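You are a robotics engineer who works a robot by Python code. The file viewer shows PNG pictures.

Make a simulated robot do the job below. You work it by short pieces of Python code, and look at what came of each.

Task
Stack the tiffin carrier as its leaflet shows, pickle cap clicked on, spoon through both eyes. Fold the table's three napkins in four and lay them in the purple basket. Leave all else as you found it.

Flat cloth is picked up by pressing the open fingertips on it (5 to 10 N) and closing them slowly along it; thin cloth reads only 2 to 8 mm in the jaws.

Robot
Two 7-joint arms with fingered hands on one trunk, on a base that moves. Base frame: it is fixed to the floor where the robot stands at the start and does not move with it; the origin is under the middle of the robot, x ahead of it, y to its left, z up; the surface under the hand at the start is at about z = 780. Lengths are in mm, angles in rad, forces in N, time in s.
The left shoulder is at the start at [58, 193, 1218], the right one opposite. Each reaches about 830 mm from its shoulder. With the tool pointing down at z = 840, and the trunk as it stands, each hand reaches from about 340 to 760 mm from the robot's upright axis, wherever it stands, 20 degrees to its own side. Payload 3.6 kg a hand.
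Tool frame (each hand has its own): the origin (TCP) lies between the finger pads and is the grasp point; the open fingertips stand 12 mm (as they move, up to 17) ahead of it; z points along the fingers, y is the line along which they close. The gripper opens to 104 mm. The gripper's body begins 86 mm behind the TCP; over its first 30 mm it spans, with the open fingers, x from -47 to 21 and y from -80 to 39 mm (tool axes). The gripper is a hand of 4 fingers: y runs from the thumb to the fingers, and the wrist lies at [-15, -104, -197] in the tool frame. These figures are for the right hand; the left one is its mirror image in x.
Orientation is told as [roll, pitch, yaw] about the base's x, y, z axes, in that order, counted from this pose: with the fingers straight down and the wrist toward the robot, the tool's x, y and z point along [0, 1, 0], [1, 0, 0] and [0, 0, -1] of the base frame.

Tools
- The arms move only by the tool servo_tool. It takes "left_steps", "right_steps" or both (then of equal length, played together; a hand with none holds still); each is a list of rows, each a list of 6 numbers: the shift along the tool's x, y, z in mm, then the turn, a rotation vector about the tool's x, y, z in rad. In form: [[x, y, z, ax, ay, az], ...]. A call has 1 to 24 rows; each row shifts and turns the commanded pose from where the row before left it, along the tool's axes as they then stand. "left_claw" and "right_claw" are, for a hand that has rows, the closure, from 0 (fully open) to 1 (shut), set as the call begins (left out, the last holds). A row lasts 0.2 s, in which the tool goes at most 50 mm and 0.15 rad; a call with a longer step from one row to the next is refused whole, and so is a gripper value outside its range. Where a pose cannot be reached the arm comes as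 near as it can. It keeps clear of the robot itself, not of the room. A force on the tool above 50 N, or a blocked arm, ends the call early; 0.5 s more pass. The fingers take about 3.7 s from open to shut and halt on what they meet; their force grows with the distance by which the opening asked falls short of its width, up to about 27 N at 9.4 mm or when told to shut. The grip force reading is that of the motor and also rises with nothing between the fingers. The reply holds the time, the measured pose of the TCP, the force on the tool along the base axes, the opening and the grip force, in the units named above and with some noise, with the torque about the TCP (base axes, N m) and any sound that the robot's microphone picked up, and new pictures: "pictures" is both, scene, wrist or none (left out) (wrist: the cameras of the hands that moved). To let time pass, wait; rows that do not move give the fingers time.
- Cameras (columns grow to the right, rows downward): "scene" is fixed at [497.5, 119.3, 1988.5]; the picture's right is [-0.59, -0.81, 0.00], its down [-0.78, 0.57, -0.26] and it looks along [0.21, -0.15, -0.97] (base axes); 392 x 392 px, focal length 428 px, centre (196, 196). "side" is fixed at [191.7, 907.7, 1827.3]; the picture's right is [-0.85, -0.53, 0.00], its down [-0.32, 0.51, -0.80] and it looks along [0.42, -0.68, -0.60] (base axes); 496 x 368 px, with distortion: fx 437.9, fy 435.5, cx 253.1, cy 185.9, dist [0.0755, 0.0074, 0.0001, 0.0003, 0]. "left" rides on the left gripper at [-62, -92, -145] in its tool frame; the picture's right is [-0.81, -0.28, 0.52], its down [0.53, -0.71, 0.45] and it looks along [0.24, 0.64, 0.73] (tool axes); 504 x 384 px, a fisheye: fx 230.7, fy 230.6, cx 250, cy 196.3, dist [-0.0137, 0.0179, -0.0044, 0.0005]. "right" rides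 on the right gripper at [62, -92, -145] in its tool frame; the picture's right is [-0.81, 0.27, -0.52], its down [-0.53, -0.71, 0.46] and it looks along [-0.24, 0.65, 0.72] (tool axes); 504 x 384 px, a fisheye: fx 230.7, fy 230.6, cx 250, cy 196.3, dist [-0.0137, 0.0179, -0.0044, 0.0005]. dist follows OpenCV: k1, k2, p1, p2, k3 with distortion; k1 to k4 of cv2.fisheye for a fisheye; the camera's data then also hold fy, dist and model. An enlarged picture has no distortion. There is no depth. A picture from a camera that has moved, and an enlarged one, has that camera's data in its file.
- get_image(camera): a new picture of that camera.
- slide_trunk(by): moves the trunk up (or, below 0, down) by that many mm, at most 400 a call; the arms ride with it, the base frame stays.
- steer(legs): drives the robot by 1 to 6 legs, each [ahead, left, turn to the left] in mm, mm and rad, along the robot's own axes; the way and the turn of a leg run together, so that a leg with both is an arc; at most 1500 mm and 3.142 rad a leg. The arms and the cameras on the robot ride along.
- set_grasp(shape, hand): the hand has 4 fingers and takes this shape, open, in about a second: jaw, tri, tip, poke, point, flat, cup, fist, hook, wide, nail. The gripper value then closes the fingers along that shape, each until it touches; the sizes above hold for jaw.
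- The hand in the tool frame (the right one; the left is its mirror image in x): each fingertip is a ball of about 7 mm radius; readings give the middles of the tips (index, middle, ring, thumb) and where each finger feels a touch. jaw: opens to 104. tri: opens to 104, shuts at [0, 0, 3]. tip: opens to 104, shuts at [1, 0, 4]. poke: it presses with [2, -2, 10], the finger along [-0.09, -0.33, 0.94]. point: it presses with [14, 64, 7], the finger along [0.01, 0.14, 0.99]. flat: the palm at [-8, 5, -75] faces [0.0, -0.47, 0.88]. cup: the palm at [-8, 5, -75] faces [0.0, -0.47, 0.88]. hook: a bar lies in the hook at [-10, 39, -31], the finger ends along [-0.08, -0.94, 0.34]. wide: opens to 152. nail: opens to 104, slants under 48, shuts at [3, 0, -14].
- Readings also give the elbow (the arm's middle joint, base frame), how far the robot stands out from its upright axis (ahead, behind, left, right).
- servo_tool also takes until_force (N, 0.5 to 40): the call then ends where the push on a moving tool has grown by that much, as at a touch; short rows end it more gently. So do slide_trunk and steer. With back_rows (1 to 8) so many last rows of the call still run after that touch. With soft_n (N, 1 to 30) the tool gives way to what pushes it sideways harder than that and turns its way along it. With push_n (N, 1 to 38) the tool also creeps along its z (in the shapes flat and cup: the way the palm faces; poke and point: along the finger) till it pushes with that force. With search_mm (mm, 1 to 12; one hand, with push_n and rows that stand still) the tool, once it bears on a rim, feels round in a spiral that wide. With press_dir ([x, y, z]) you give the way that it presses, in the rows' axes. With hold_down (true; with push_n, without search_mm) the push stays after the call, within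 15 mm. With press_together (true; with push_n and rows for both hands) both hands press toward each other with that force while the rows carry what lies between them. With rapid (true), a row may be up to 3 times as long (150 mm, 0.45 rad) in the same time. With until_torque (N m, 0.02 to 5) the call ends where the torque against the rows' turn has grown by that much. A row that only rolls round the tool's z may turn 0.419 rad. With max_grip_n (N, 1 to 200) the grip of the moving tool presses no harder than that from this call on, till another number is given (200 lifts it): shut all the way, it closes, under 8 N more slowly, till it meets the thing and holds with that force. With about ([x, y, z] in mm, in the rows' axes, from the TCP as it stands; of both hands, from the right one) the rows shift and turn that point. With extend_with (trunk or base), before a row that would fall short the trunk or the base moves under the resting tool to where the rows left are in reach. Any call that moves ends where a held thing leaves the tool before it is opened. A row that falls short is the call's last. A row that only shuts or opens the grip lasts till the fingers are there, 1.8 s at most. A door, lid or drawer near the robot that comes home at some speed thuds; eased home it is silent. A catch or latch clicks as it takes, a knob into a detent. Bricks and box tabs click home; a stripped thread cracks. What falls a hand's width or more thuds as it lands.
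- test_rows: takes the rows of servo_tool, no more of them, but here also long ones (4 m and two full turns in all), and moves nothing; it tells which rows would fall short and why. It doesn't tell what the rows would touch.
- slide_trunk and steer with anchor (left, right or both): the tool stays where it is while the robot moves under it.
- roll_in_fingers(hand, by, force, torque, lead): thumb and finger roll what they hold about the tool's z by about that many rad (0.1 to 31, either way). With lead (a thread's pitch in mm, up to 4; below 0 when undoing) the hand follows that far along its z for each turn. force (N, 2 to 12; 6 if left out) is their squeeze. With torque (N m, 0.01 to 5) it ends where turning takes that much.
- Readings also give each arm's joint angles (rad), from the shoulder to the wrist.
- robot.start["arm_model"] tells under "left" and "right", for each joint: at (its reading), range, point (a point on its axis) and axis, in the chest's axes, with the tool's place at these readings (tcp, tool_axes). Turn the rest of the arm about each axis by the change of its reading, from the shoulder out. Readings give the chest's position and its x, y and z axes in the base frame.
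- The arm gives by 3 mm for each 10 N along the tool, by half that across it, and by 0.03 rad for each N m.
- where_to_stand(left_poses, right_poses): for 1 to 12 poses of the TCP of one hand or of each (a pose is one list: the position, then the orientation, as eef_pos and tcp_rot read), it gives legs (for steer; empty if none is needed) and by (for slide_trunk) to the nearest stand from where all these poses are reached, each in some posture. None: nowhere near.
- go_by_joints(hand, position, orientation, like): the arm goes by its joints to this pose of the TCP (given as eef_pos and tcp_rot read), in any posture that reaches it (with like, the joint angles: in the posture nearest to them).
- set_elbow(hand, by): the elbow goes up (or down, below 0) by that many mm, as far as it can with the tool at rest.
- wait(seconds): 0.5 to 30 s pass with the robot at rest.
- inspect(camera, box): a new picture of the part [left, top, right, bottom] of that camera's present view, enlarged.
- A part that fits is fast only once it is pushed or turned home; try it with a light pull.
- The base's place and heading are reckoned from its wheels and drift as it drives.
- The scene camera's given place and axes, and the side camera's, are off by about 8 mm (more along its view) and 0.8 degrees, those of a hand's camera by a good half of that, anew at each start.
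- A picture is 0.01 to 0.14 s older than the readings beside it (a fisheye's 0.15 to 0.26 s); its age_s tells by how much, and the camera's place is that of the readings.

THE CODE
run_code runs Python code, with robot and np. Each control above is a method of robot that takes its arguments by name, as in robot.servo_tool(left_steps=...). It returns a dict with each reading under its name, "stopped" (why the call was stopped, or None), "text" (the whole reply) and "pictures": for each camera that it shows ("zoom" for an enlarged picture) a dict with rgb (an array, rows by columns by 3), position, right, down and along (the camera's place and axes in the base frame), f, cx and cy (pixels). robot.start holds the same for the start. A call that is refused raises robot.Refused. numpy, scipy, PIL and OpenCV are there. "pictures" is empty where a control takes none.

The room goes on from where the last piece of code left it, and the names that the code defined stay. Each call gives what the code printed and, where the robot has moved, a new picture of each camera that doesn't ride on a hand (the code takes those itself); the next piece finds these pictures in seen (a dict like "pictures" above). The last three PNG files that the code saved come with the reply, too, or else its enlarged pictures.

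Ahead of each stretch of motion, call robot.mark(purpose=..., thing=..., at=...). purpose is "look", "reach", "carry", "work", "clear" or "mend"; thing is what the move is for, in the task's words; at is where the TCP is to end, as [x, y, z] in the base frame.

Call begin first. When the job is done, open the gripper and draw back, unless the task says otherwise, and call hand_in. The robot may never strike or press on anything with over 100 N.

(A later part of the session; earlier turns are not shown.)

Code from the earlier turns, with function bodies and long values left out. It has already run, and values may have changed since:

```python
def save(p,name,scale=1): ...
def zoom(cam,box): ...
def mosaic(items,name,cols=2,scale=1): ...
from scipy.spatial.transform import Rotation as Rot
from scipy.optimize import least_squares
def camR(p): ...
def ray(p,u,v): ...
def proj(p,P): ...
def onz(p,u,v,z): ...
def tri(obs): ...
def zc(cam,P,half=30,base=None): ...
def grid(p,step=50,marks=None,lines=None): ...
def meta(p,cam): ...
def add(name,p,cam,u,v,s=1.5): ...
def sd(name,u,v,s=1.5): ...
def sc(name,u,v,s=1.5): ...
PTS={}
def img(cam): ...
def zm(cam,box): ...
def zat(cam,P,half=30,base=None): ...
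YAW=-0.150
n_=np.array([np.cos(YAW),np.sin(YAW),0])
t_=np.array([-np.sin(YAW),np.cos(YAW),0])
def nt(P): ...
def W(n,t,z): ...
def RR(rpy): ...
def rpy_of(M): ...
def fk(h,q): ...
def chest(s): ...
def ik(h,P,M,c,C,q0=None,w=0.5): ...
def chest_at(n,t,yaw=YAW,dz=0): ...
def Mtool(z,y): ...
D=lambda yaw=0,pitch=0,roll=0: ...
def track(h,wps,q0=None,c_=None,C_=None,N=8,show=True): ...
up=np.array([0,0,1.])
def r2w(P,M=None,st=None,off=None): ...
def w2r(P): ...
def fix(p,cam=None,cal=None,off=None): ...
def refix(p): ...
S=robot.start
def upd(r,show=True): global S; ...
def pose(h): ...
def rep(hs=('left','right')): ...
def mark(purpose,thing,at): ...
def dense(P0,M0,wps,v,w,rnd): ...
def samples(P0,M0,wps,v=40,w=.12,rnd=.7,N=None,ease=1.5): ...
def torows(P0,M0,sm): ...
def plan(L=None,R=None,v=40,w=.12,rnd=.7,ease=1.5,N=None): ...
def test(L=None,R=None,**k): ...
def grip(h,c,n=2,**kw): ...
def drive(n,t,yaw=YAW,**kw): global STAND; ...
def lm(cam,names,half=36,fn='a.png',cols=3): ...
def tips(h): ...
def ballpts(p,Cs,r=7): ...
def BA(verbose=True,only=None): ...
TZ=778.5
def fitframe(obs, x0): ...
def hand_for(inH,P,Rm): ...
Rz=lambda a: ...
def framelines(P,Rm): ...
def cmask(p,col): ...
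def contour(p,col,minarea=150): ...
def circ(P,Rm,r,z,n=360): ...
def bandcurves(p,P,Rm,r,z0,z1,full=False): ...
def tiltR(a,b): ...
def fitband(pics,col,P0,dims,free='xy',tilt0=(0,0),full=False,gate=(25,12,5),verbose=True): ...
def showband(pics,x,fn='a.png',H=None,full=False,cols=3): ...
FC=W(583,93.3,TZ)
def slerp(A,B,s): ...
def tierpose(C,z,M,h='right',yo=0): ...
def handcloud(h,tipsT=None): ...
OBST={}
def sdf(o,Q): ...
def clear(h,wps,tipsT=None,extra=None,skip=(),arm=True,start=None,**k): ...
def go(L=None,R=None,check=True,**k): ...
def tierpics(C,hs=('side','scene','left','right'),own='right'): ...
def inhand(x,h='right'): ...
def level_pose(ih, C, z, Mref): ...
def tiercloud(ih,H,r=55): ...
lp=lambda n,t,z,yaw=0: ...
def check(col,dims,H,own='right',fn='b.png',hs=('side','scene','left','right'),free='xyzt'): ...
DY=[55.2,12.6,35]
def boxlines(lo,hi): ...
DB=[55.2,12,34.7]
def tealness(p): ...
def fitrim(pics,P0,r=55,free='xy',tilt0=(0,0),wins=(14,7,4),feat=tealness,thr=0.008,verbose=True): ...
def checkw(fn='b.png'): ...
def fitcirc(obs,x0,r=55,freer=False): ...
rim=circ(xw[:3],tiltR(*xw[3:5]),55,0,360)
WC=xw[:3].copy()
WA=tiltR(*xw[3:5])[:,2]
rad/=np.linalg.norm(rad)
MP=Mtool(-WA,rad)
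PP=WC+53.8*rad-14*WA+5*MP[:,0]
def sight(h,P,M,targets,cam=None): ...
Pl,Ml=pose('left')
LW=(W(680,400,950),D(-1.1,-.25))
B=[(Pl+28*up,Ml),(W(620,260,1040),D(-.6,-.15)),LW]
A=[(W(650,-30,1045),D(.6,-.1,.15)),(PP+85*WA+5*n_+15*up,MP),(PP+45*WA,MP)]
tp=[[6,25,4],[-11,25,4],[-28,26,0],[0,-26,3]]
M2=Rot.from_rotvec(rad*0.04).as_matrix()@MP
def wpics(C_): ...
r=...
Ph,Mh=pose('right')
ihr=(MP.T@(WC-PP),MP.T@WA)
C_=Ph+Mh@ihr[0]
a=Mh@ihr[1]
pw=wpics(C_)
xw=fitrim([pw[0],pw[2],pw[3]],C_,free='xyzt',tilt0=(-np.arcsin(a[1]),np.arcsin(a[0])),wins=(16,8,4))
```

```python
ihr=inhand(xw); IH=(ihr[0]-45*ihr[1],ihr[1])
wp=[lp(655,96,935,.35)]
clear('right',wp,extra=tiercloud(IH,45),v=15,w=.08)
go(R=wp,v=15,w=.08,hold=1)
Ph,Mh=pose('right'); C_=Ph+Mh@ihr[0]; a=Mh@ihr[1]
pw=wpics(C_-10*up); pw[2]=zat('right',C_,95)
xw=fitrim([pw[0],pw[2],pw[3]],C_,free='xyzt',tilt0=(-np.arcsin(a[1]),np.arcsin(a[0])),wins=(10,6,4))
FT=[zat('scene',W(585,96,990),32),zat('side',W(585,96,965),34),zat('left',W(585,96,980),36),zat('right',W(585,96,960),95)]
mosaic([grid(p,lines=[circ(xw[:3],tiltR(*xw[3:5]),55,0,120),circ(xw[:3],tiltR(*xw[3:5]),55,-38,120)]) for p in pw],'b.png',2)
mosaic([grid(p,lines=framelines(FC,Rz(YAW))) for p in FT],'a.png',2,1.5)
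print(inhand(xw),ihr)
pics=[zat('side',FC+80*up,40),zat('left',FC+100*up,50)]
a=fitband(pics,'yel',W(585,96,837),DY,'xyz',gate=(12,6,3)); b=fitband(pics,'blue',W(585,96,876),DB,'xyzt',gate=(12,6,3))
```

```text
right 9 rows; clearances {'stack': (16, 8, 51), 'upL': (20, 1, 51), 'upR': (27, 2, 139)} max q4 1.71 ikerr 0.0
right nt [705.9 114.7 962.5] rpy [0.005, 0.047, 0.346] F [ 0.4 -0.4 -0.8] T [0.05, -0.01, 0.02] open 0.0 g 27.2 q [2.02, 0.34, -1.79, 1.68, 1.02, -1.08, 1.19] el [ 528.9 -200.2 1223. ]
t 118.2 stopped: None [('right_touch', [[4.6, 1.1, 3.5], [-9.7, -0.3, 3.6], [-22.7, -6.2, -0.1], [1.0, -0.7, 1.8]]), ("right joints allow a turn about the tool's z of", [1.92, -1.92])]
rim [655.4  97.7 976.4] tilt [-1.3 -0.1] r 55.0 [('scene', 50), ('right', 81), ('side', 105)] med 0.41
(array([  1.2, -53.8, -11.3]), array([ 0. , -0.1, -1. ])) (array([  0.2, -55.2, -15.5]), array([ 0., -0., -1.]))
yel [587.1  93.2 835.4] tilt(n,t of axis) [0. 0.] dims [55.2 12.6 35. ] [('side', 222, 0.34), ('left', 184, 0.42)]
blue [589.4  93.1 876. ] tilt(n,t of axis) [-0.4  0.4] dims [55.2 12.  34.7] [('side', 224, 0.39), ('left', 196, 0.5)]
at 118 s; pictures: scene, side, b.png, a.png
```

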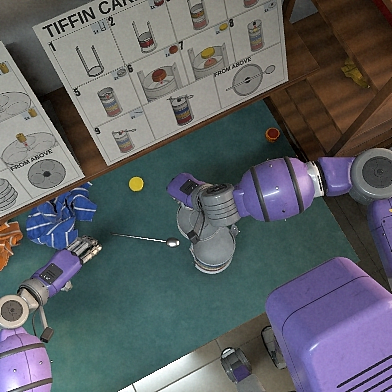

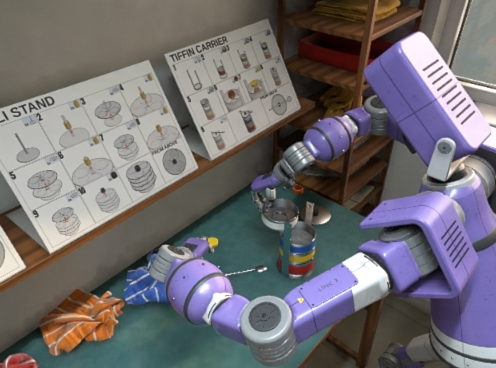

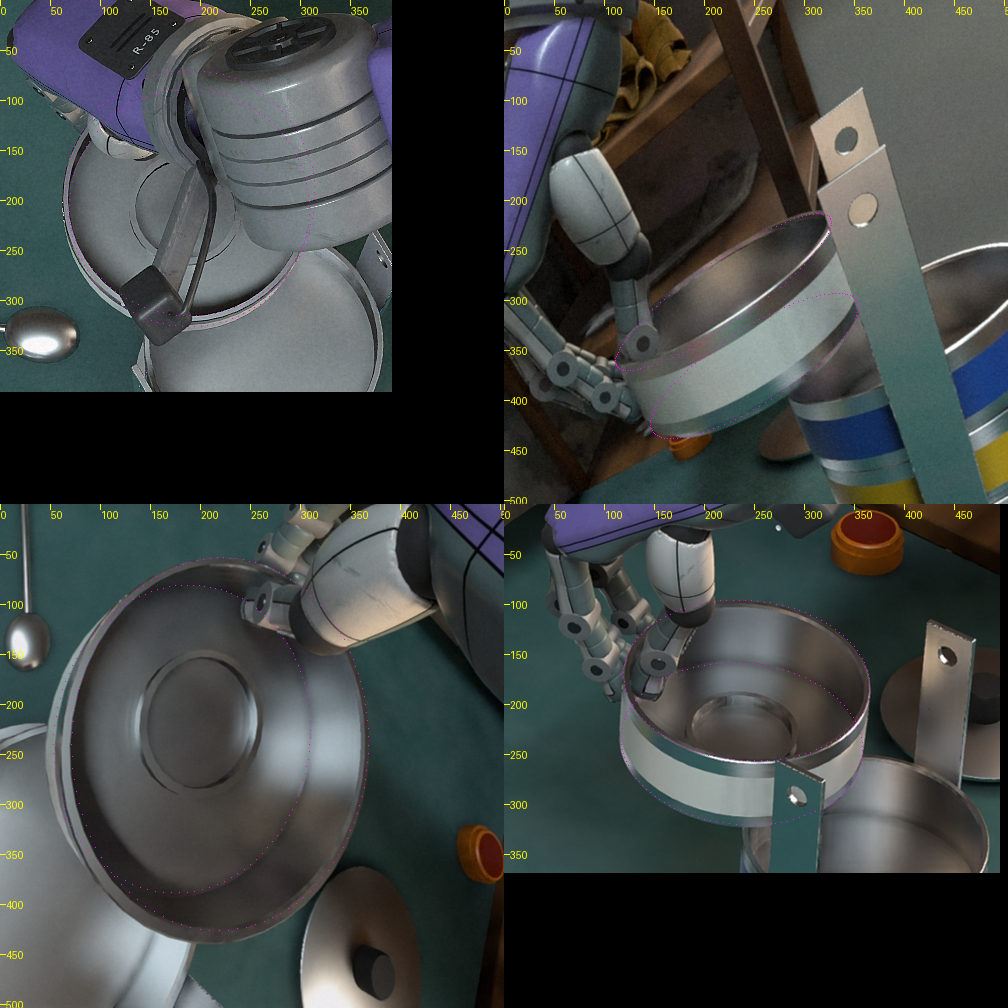

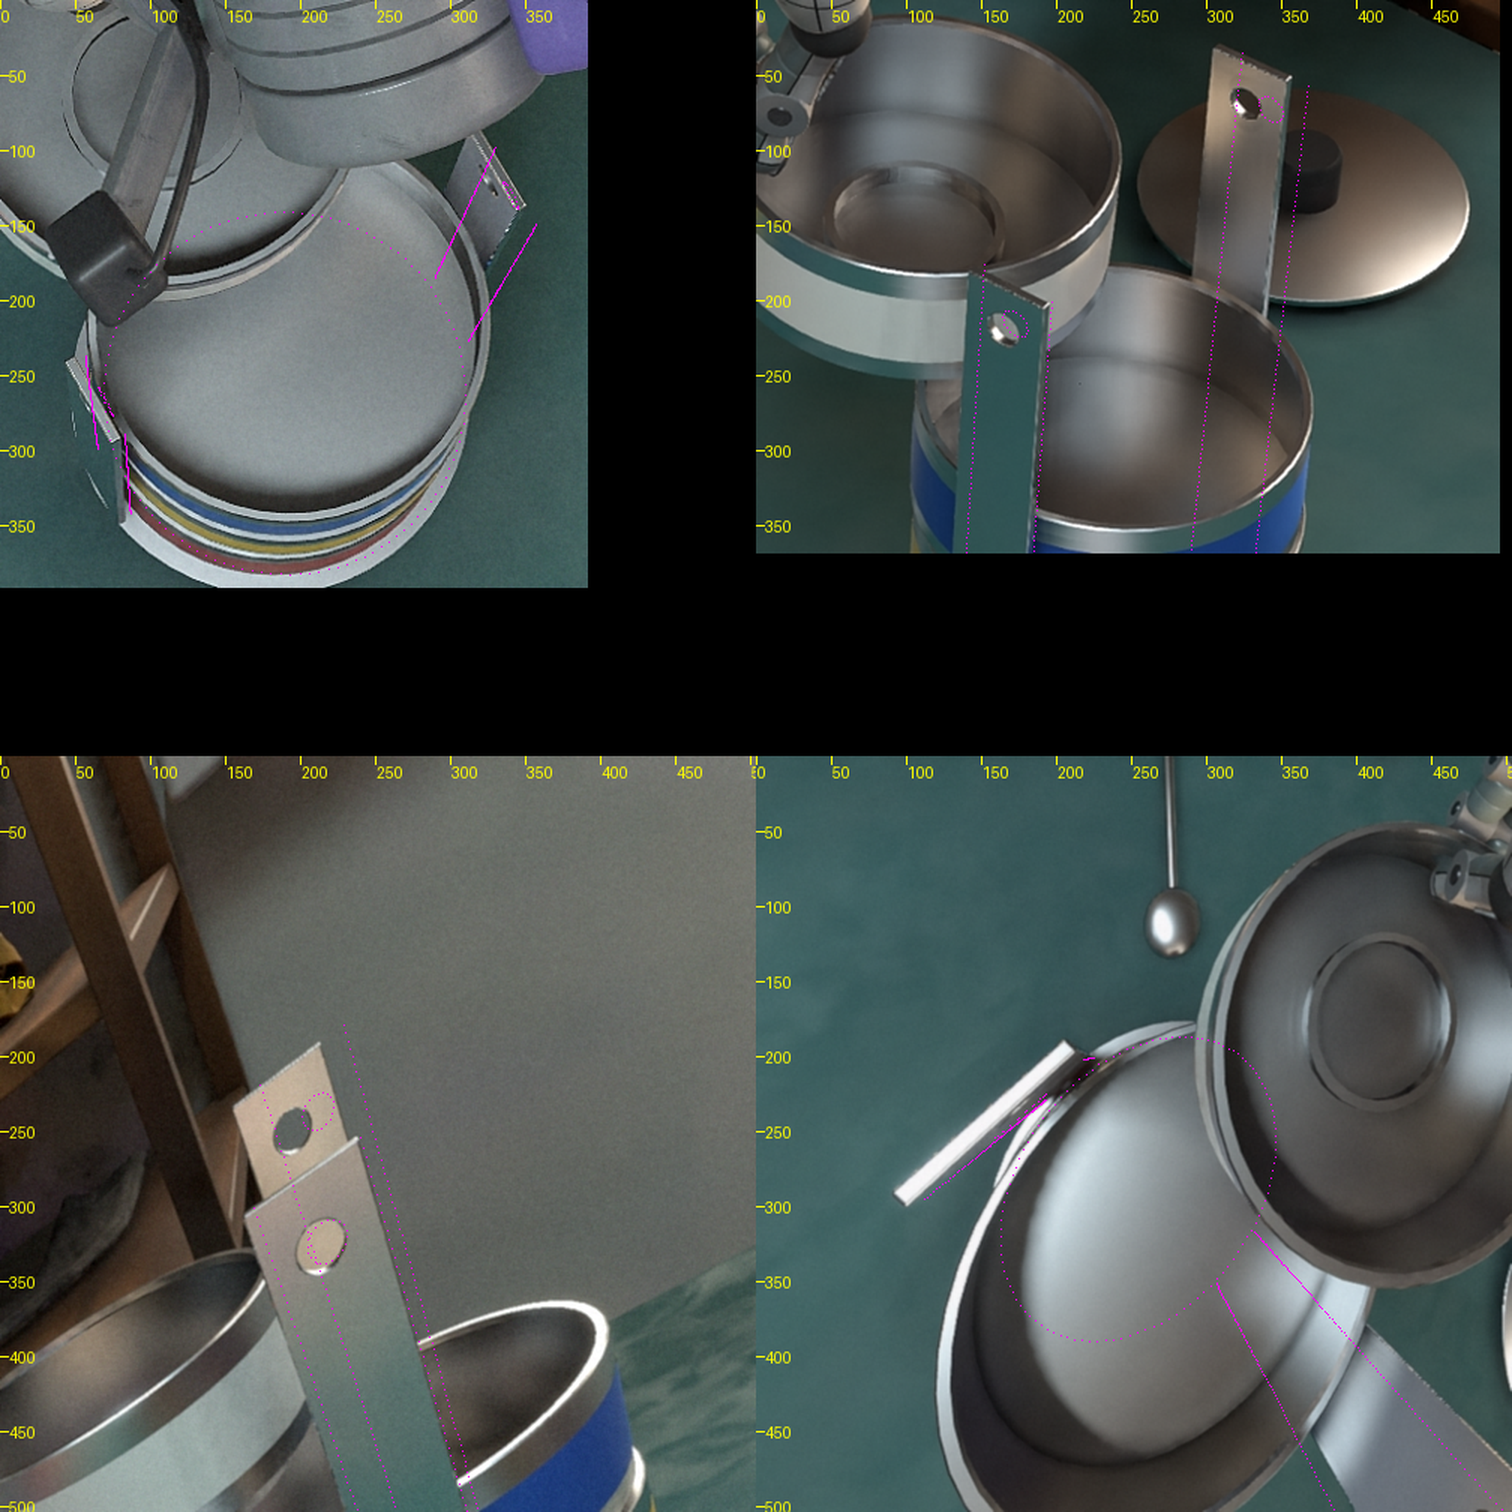

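```python
def fitframe2(obs,x0):
    def res(x):
        Rm=Rz(YAW+x[2]); P=W(x[0],x[1],TZ+x[3])
        return np.concatenate([(proj(p,P+Rm@np.array(q))[0]-[u,v])*np.linalg.norm(p['position']-P-200*up)/p['f'] for p,u,v,q in obs])
    s=least_squares(res,x0,x_scale=[1,1,.02,1]); return s.x,s.fun
HW=59.0
tL,tR,eL_,eR_=[0,HW,222.7],[0,-HW,222.7],[0,HW,208.6],[0,-HW,208.6]
k=1/1.5
x,f=fitframe2([(FT[0],94*k,400*k,tL),(FT[0],498*k,168*k,tR),(FT[1],249*k,328*k,eL_),(FT[1],489*k,103*k,eR_),(FT[1],254*k,286*k,tL),(FT[1],498*k,61*k,tR),(FT[2],322*k,490*k,eL_),(FT[2],293*k,375*k,eR_),(FT[2],302*k,421*k,tL),(FT[2],277*k,319*k,tR),(FT[3],228*k,366*k,tL)],[585,96,0,0])
print(x,np.degrees(x[2]),f); FC=W(x[0],x[1],TZ); FY=x[2]
Z1=[zat('side',FC+100*up,30),zat('side',FC+40*up,30),zat('left',FC+100*up,32),zat('left',FC+35*up,32)]
mosaic([grid(p) for p in Z1],'a.png',2,1.5)
xb=fitrim([FT[0],FT[1],FT[3]],W(588,94,919),free='xyz',wins=(10,6,4))
```

```text
[586.1  96.    0.1   0.3] 3.404629503863071 [ 0.1  0.7 -0.3 -0.3  1.1  0.4  0.6 -0.4  0.5  0.8 -0.8  0.2  2.4 -0.9  0.1 -0.6  1.9 -0.8 -0.4 -0.5  2.7 -3.3]
rim [587.7  94.6 920.1] tilt [0. 0.] r 55.0 [('scene', 76), ('side', 78), ('right', 39)] med 0.26
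at 118 s; pictures: a.png
```

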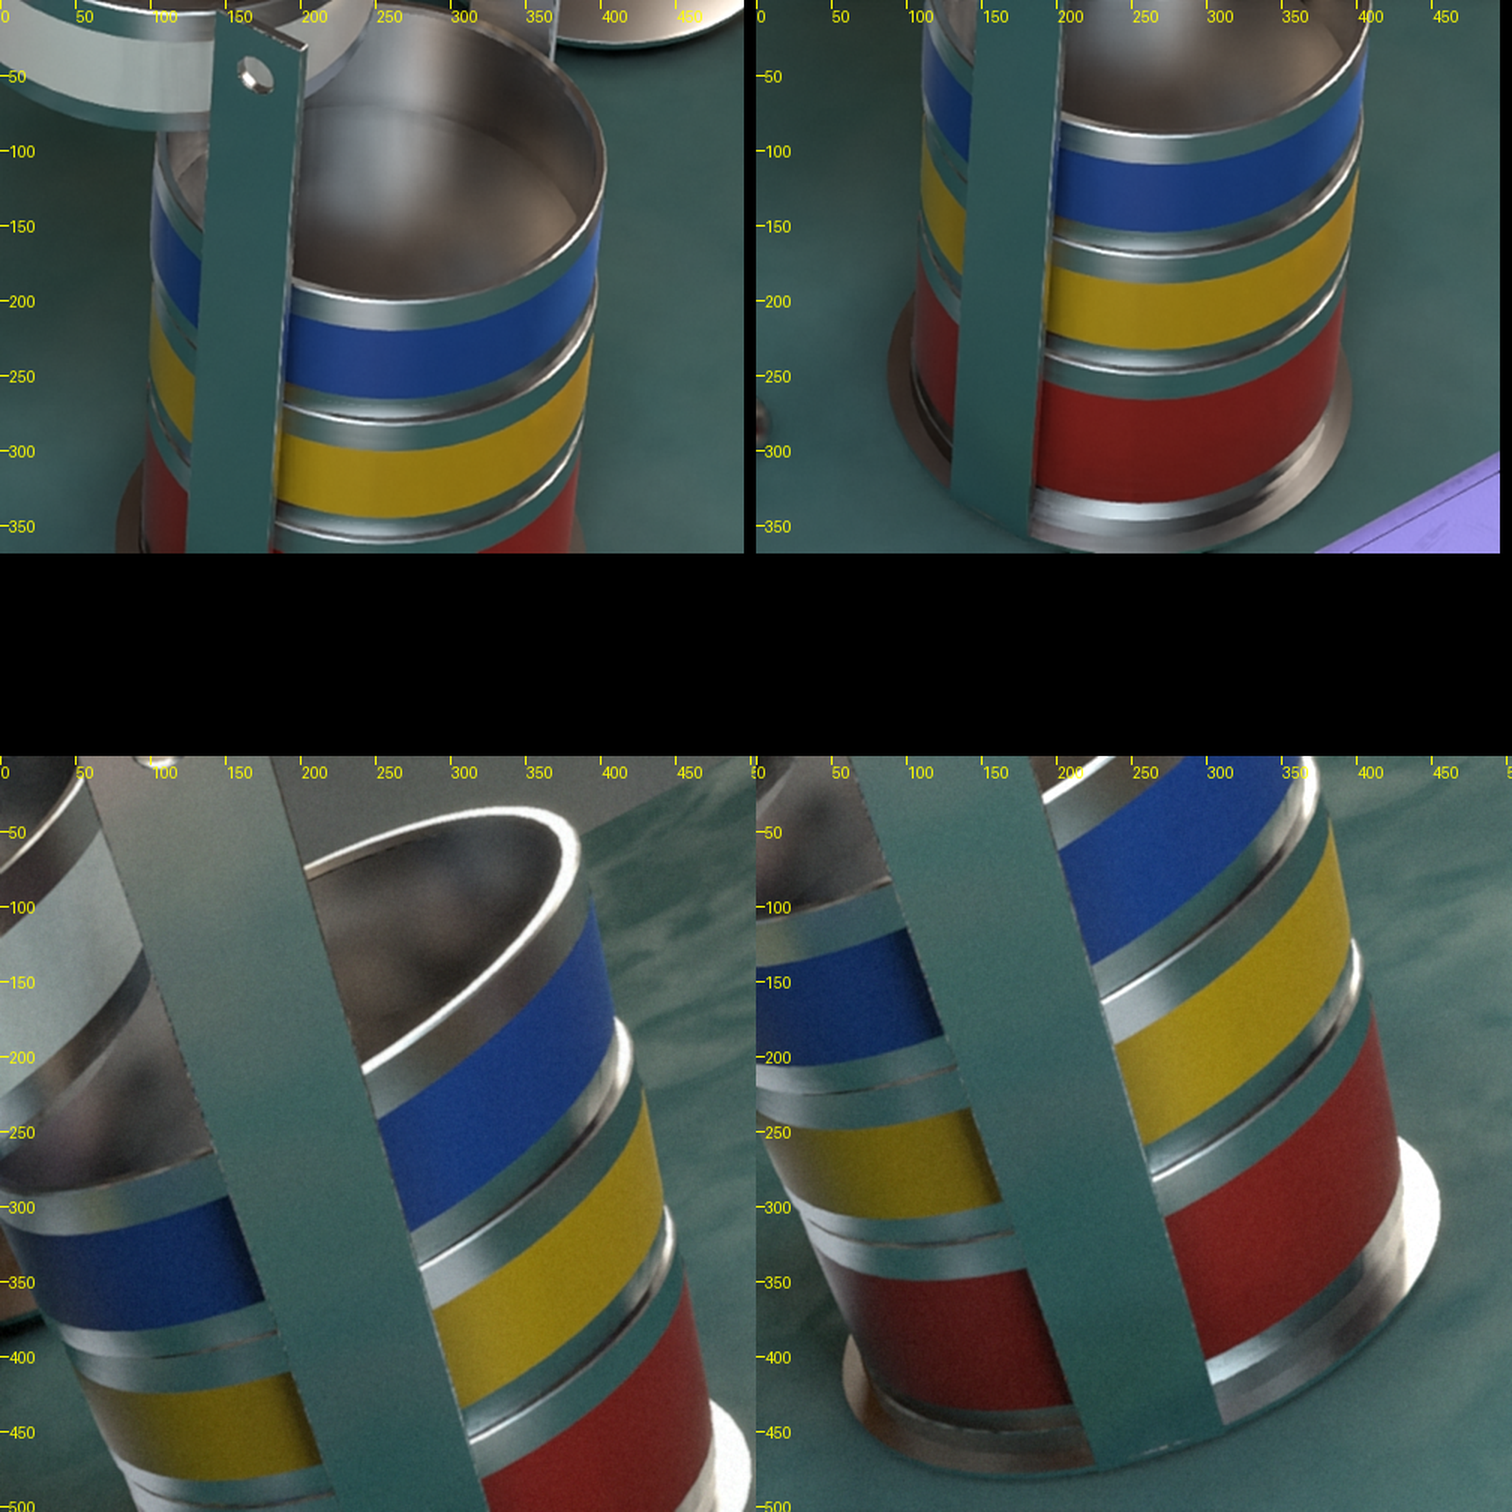

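```python
OBST['upL']=('box',[571,153,TZ],[594,157,1002]); OBST['upR']=('box',[578,35,TZ],[601,39,1002])
ihr=inhand(xw); IH=(ihr[0]-45*ihr[1],ihr[1])
mark('carry','white tin',lp(587,95.5,915,.35)[0])
r=go(R=[lp(632,98.5,930,.35)],v=12)
r=go(R=[lp(587,95.7,928,.35)],v=5,until_force=2.5,ease=.5)
def checkw2():
    Ph,Mh=pose('right'); C_=Ph+Mh@ihr[0]; a=Mh@ihr[1]
    pw=wpics(C_-20*up); pw[2]=zat('right',C_,95); pw[1]=zat('left',C_-25*up,42)
    x=fitrim([pw[0],pw[2],pw[3]],C_,free='xyzt',tilt0=(-np.arcsin(a[1]),np.arcsin(a[0])),wins=(8,6,4))
    mosaic([grid(p,lines=[circ(x[:3],tiltR(*x[3:5]),55,0,120),circ(W(587.7,94.6,920),np.eye(3),55,0,120)]) for p in pw],'b.png',2,1.4)
    print(inhand(x)); return x
xw=checkw2()
```

```text
right nt [681.7 115.7 959.8] rpy [0.012, 0.065, 0.355] F [ 0.3 -0.3 -0.7] T [0.03, 0.0, 0.02] open 0.0 g 27.1 q [2.02, 0.36, -1.78, 1.77, 1.01, -1.11, 1.24] el [ 527.6 -205.5 1221. ]
t 119.3 stopped: None [('right_touch', [[4.9, 1.8, 3.8], [-9.3, -0.1, 3.7], [-23.2, -6.4, 0.1], [1.5, -0.2, 2.6]]), ("right joints allow a turn about the tool's z of", [2.094, -2.094])]
right nt [636.9 113.  959.1] rpy [0.014, 0.077, 0.355] F [ 0.3 -0.2 -0.8] T [0.02, 0.01, 0.02] open 0.0 g 27.4 q [2.03, 0.39, -1.8, 1.94, 0.97, -1.18, 1.37] el [ 525. -215. 1224.]
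t 122.3 stopped: None [('right_touch', [[4.6, 0.5, 4.7], [-8.9, -0.3, 2.3], [-23.7, -4.9, -0.6], [1.3, -0.6, 2.2]]), ("right joints allow a turn about the tool's z of", [2.269, -3.491])]
rim [587.6  95.1 974.8] tilt [ 0.7 -0.2] r 55.0 [('scene', 54), ('right', 79), ('side', 95)] med 0.36
(array([  0.5, -53.5, -11.6]), array([ 0. , -0.1, -1. ]))
at 122 s; pictures: scene, side, b.png
```

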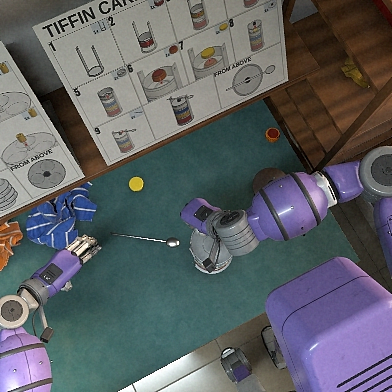

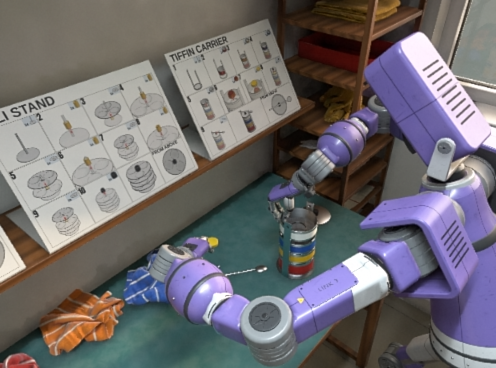

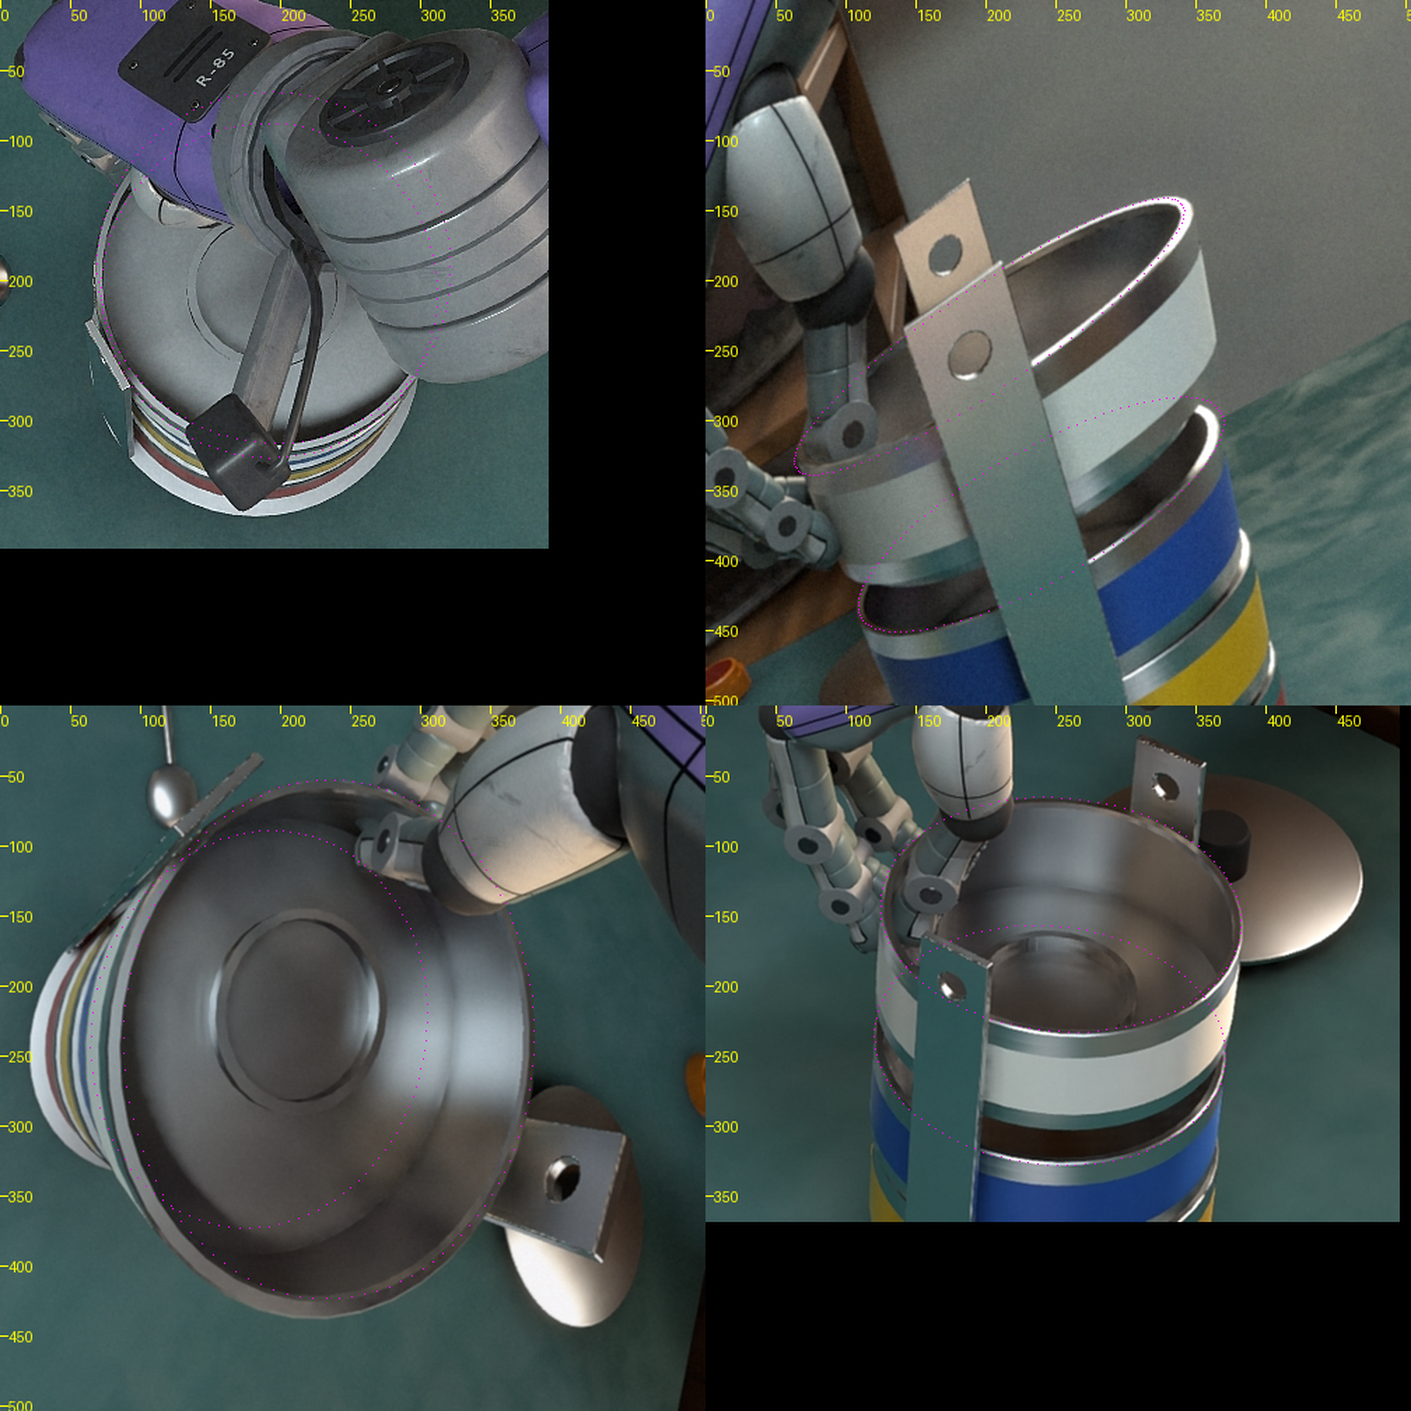

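```python
Ph,Mh=pose('right')
r=go(R=[(Ph+1.2*n_-5*up,Mh),(Ph+1.2*n_-24*up,Mh)],v=3,until_force=4,ease=.5)
xw=checkw2()
```

```text
right nt [638.1 112.7 940. ] rpy [0.012, 0.077, 0.355] F [ 0.2 -0.1  0.4] T [-0.02, 0.0, 0.01] open 0.0 g 27.1 q [1.99, 0.38, -1.81, 1.92, 0.92, -1.17, 1.38] el [ 525.9 -213.8 1211. ]
t 124.7 stopped: stopped in row 9 (right hand): the force on the tool changed by as much as was asked; the commanded pose now lies on the row's line, as far along as the tool got [('right_touch', [[7.5, 0.9, 3.6], [-9.5, 1.5, 4.4], [-24.8, -5.2, 0.6], [0.8, -1.2, 1.6]]), ("right joints allow a turn about the tool's z of", [2.269, -3.316]), ('stopped in row 9 (right hand)', "the force on the tool changed by as much as was asked; the commanded pose now lies on the row's line, as far along as the tool got")]
rim [587.1  95.4 958.9] tilt [0.5 0.4] r 55.0 [('scene', 57), ('right', 72), ('side', 92)] med 0.45
(array([  1.7, -55.1, -14.7]), array([ 0. , -0.1, -1. ]))
at 125 s; pictures: scene, side, b.png
```

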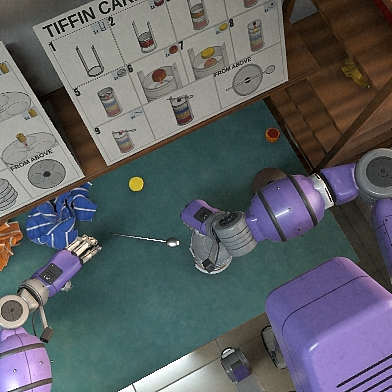

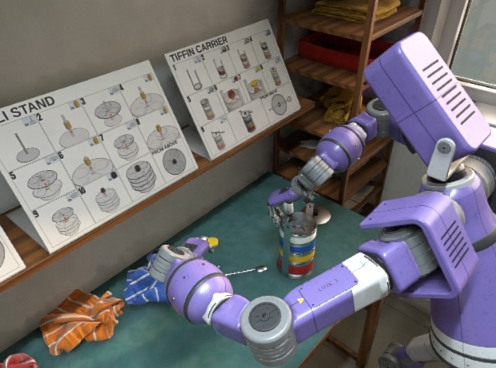

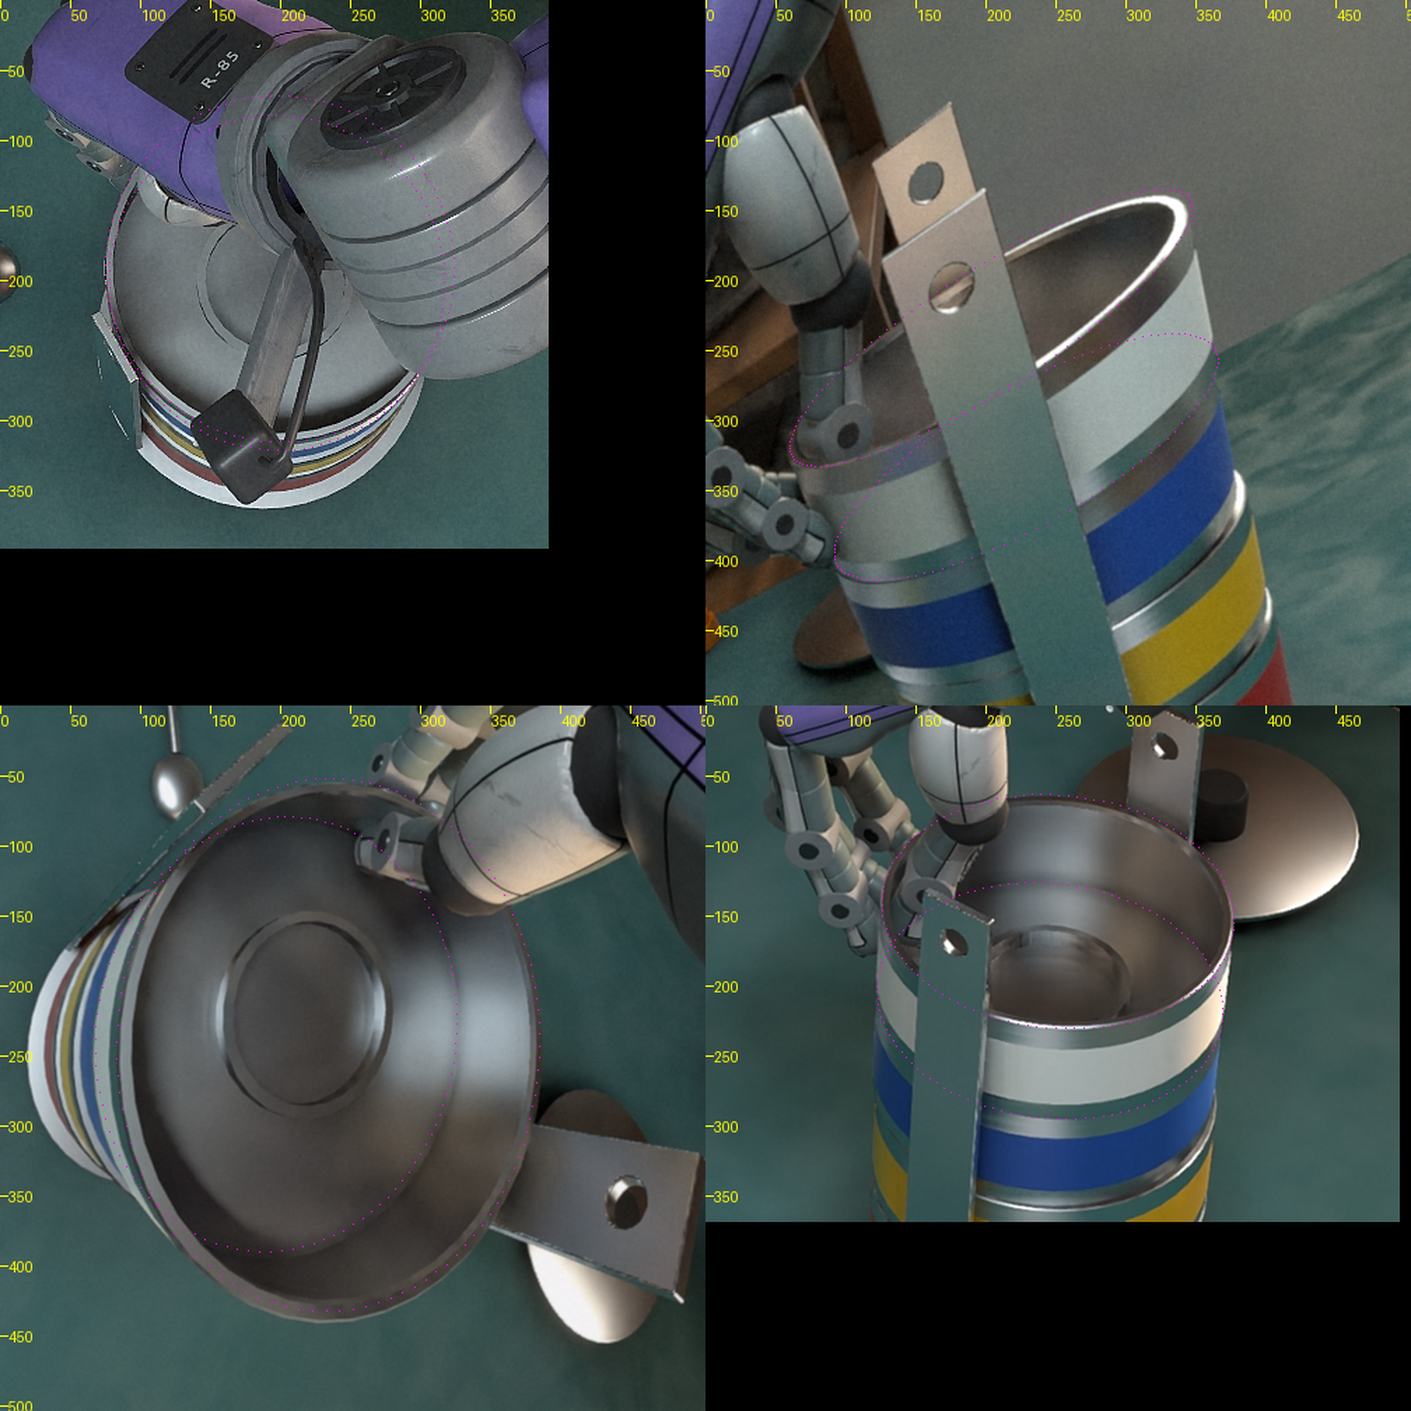

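```python
mark('clear','white tin',pose('right')[0]+70*up)
grip('right',0.7,1); Ph,Mh=pose('right')
OBST['stack']=('cyl',FC.copy(),55,TZ,959)
PPOT=W(813,-229,TZ); MPOT=D(-0.45,-0.1)
A=[(Ph+45*up,Mh),(Ph+75*up+20*n_-20*t_,Mh),(W(720,-60,980),D(0,-.1)),(W(770,-150,880),D(-.4,-.1)),(W(800,-210,850),MPOT)]
clear('right',A); 
c_,C_=r2w(*chest(S)); print(ik('right',PPOT+15*up,MPOT,c_,C_,S['right_joint angles'])[0])
ZP=[zat('side',PPOT+10*up,20),zat('scene',PPOT+10*up,20),zat('side',PTS['cap'],20),zat('scene',PTS['cap'],20),zat('right',W(587,95,930),45),zat('left',PTS['cap'],25)]
mosaic([grid(p) for p in ZP],'a.png',3)
```

```text
right nt [638.  112.6 940. ] rpy [0.014, 0.078, 0.355] F [ 0.2 -0.3  0.5] T [0.02, 0.06, 0.01] open 31.2 g 0.1 q [1.99, 0.39, -1.81, 1.92, 0.92, -1.17, 1.38] el [ 524.9 -214.  1211. ]
t 126.3 stopped: None [('left_mean force', [0.19, 0.31, -0.26]), ('right_mean force', [0.26, -0.31, 0.66]), ("right joints allow a turn about the tool's z of", [2.269, -3.316])]
[[6.5, 22.1, 4.0], [-11.4, 22.8, 3.5], [-28.3, 23.4, -0.7], [0.1, -24.1, 2.5]]
right 14 rows; clearances {'stack': (-16, 0, 24), 'rack': (-2, 13, 47), 'upR': (40, 3, 24), 'pot': (41, 13, 0), 'upL': (44, 0, 25)} max q4 1.99 ikerr 0.0
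[ 1.7  0.7 -1.9  1.2  0.6 -0.8  1.6]
at 126 s; pictures: scene, side, a.png
```

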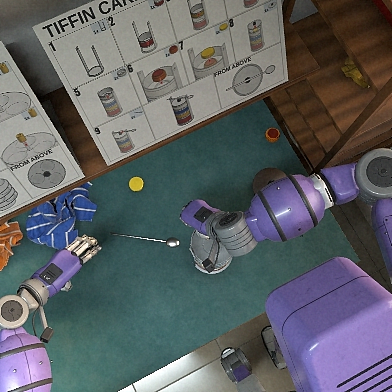

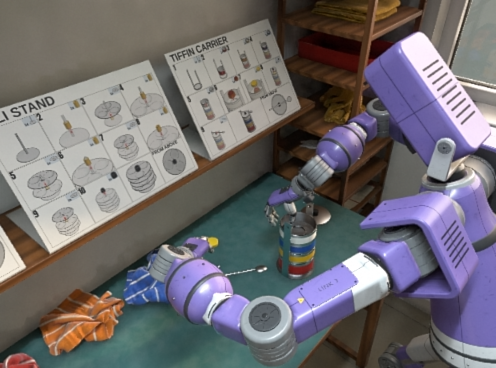

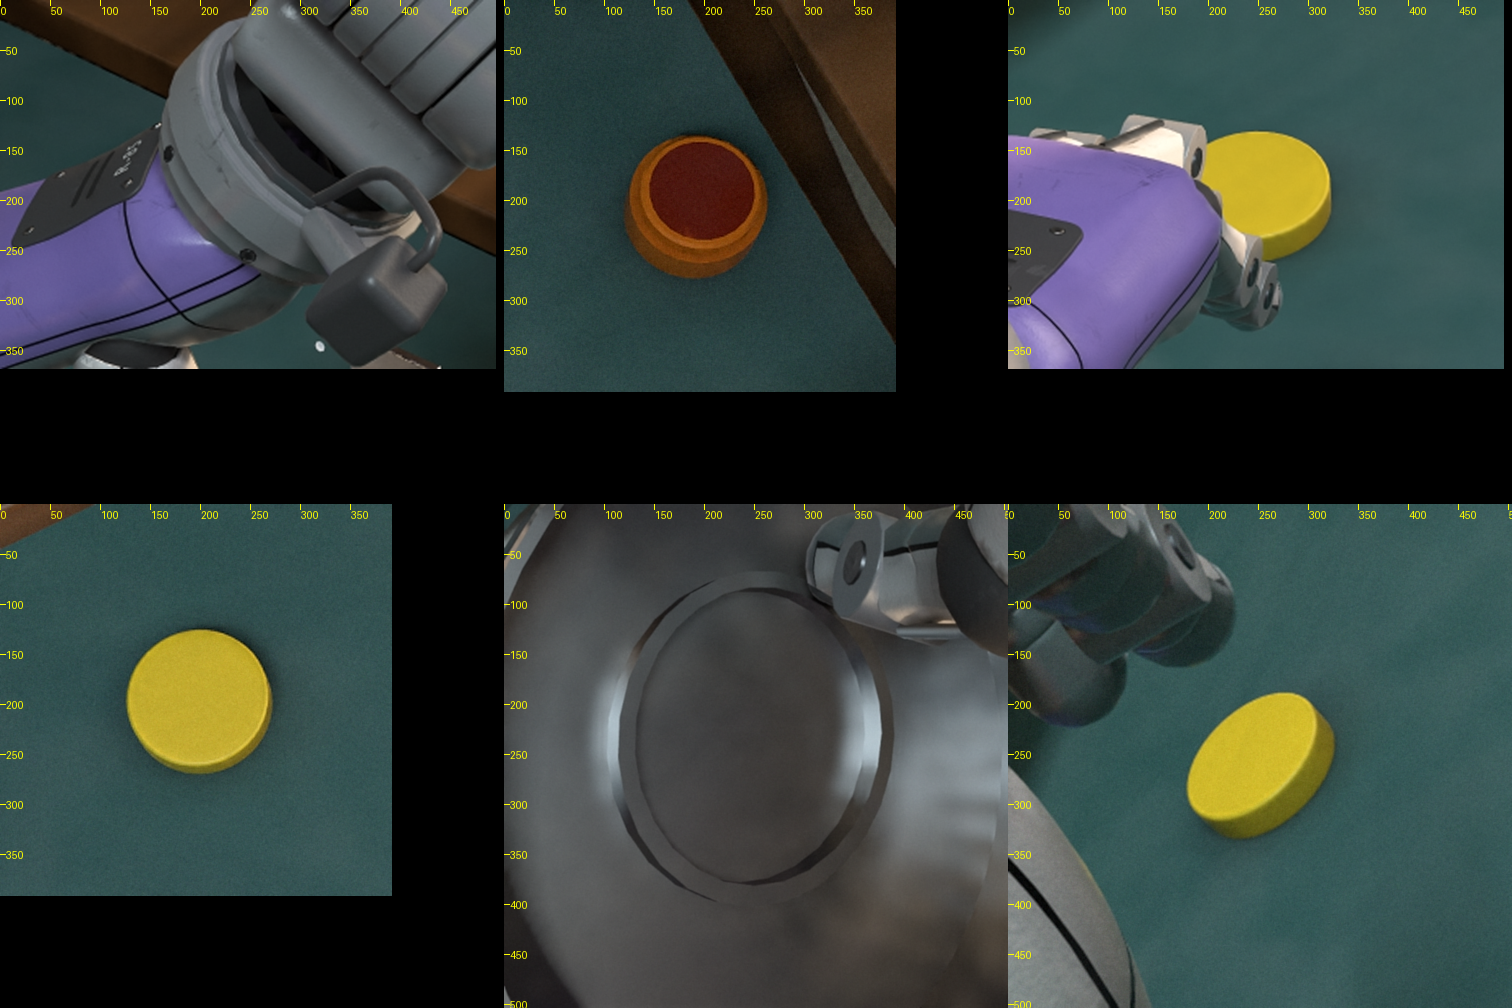

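```python
A=[(Ph+45*up,Mh),(Ph+72*up+25*n_-20*t_,Mh),(W(725,-40,965),D(-.1,-.15)),(W(750,-90,900),D(-.35,-.12))]
clear('right',A)
mark('reach','pickle pot',PPOT+14*up)
go(R=A,show=False)
upd(robot.set_elbow(hand='right',by=-220))
upd(robot.set_grasp(shape='tri',hand='right'),False); print(S['right_fingertips'])
ZP=[zat('side',PPOT+10*up,20),zat('scene',W(587,95,950),30),zat('side',W(587,95,930),30),zat('left',W(587,95,940),40)]
mosaic([grid(p,marks=[W(587.1,95.4,930)]) for p in ZP],'a.png',2,1.4)
MPOT=D(-0.5,-0.06)
clear('right',[(W(800,-205,850),MPOT),(PPOT+45*up,MPOT),(PPOT+15*up,MPOT)],v=20)
```

```text
right 11 rows; clearances {'stack': (-17, 0, 24), 'upL': (44, 0, 25)} max q4 1.97 ikerr 0.0
left nt [680.2 399.8 950.4] rpy [0.002, -0.248, -1.102] F [ 0.3  0.3 -0.1] T [-0.06, 0.03, -0.04] open 105.0 g 0.1 q [1.34, 1.22, -1.02, 1.39, 2.21, -1.06, -1.26] el [ 343.1  547.4 1150. ]
right nt [749.5 -91.1 900.1] rpy [0.004, -0.122, -0.354] F [ 0.4 -0.2  0.1] T [0.04, 0.06, 0.01] open 31.2 g 0.1 q [0.93, 0.28, -0.48, 1.77, -0.07, -1.56, 0.8] el [ 397.9 -196.8  966. ]
t 131.1 stopped: None []
[[8.6, 56.9, 4.3], [-9.0, 58.3, 4.5], [-24.8, -8.3, -51.2], [0.0, -58.0, 1.2]]
right 12 rows; clearances {'rack': (0, 10, 9), 'table': (1, 11, 24), 'pot': (26, 11, 17), 'lid': (34, 11, 26)} max q4 1.75 ikerr 0.0
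at 132 s; pictures: scene, side, a.png
```

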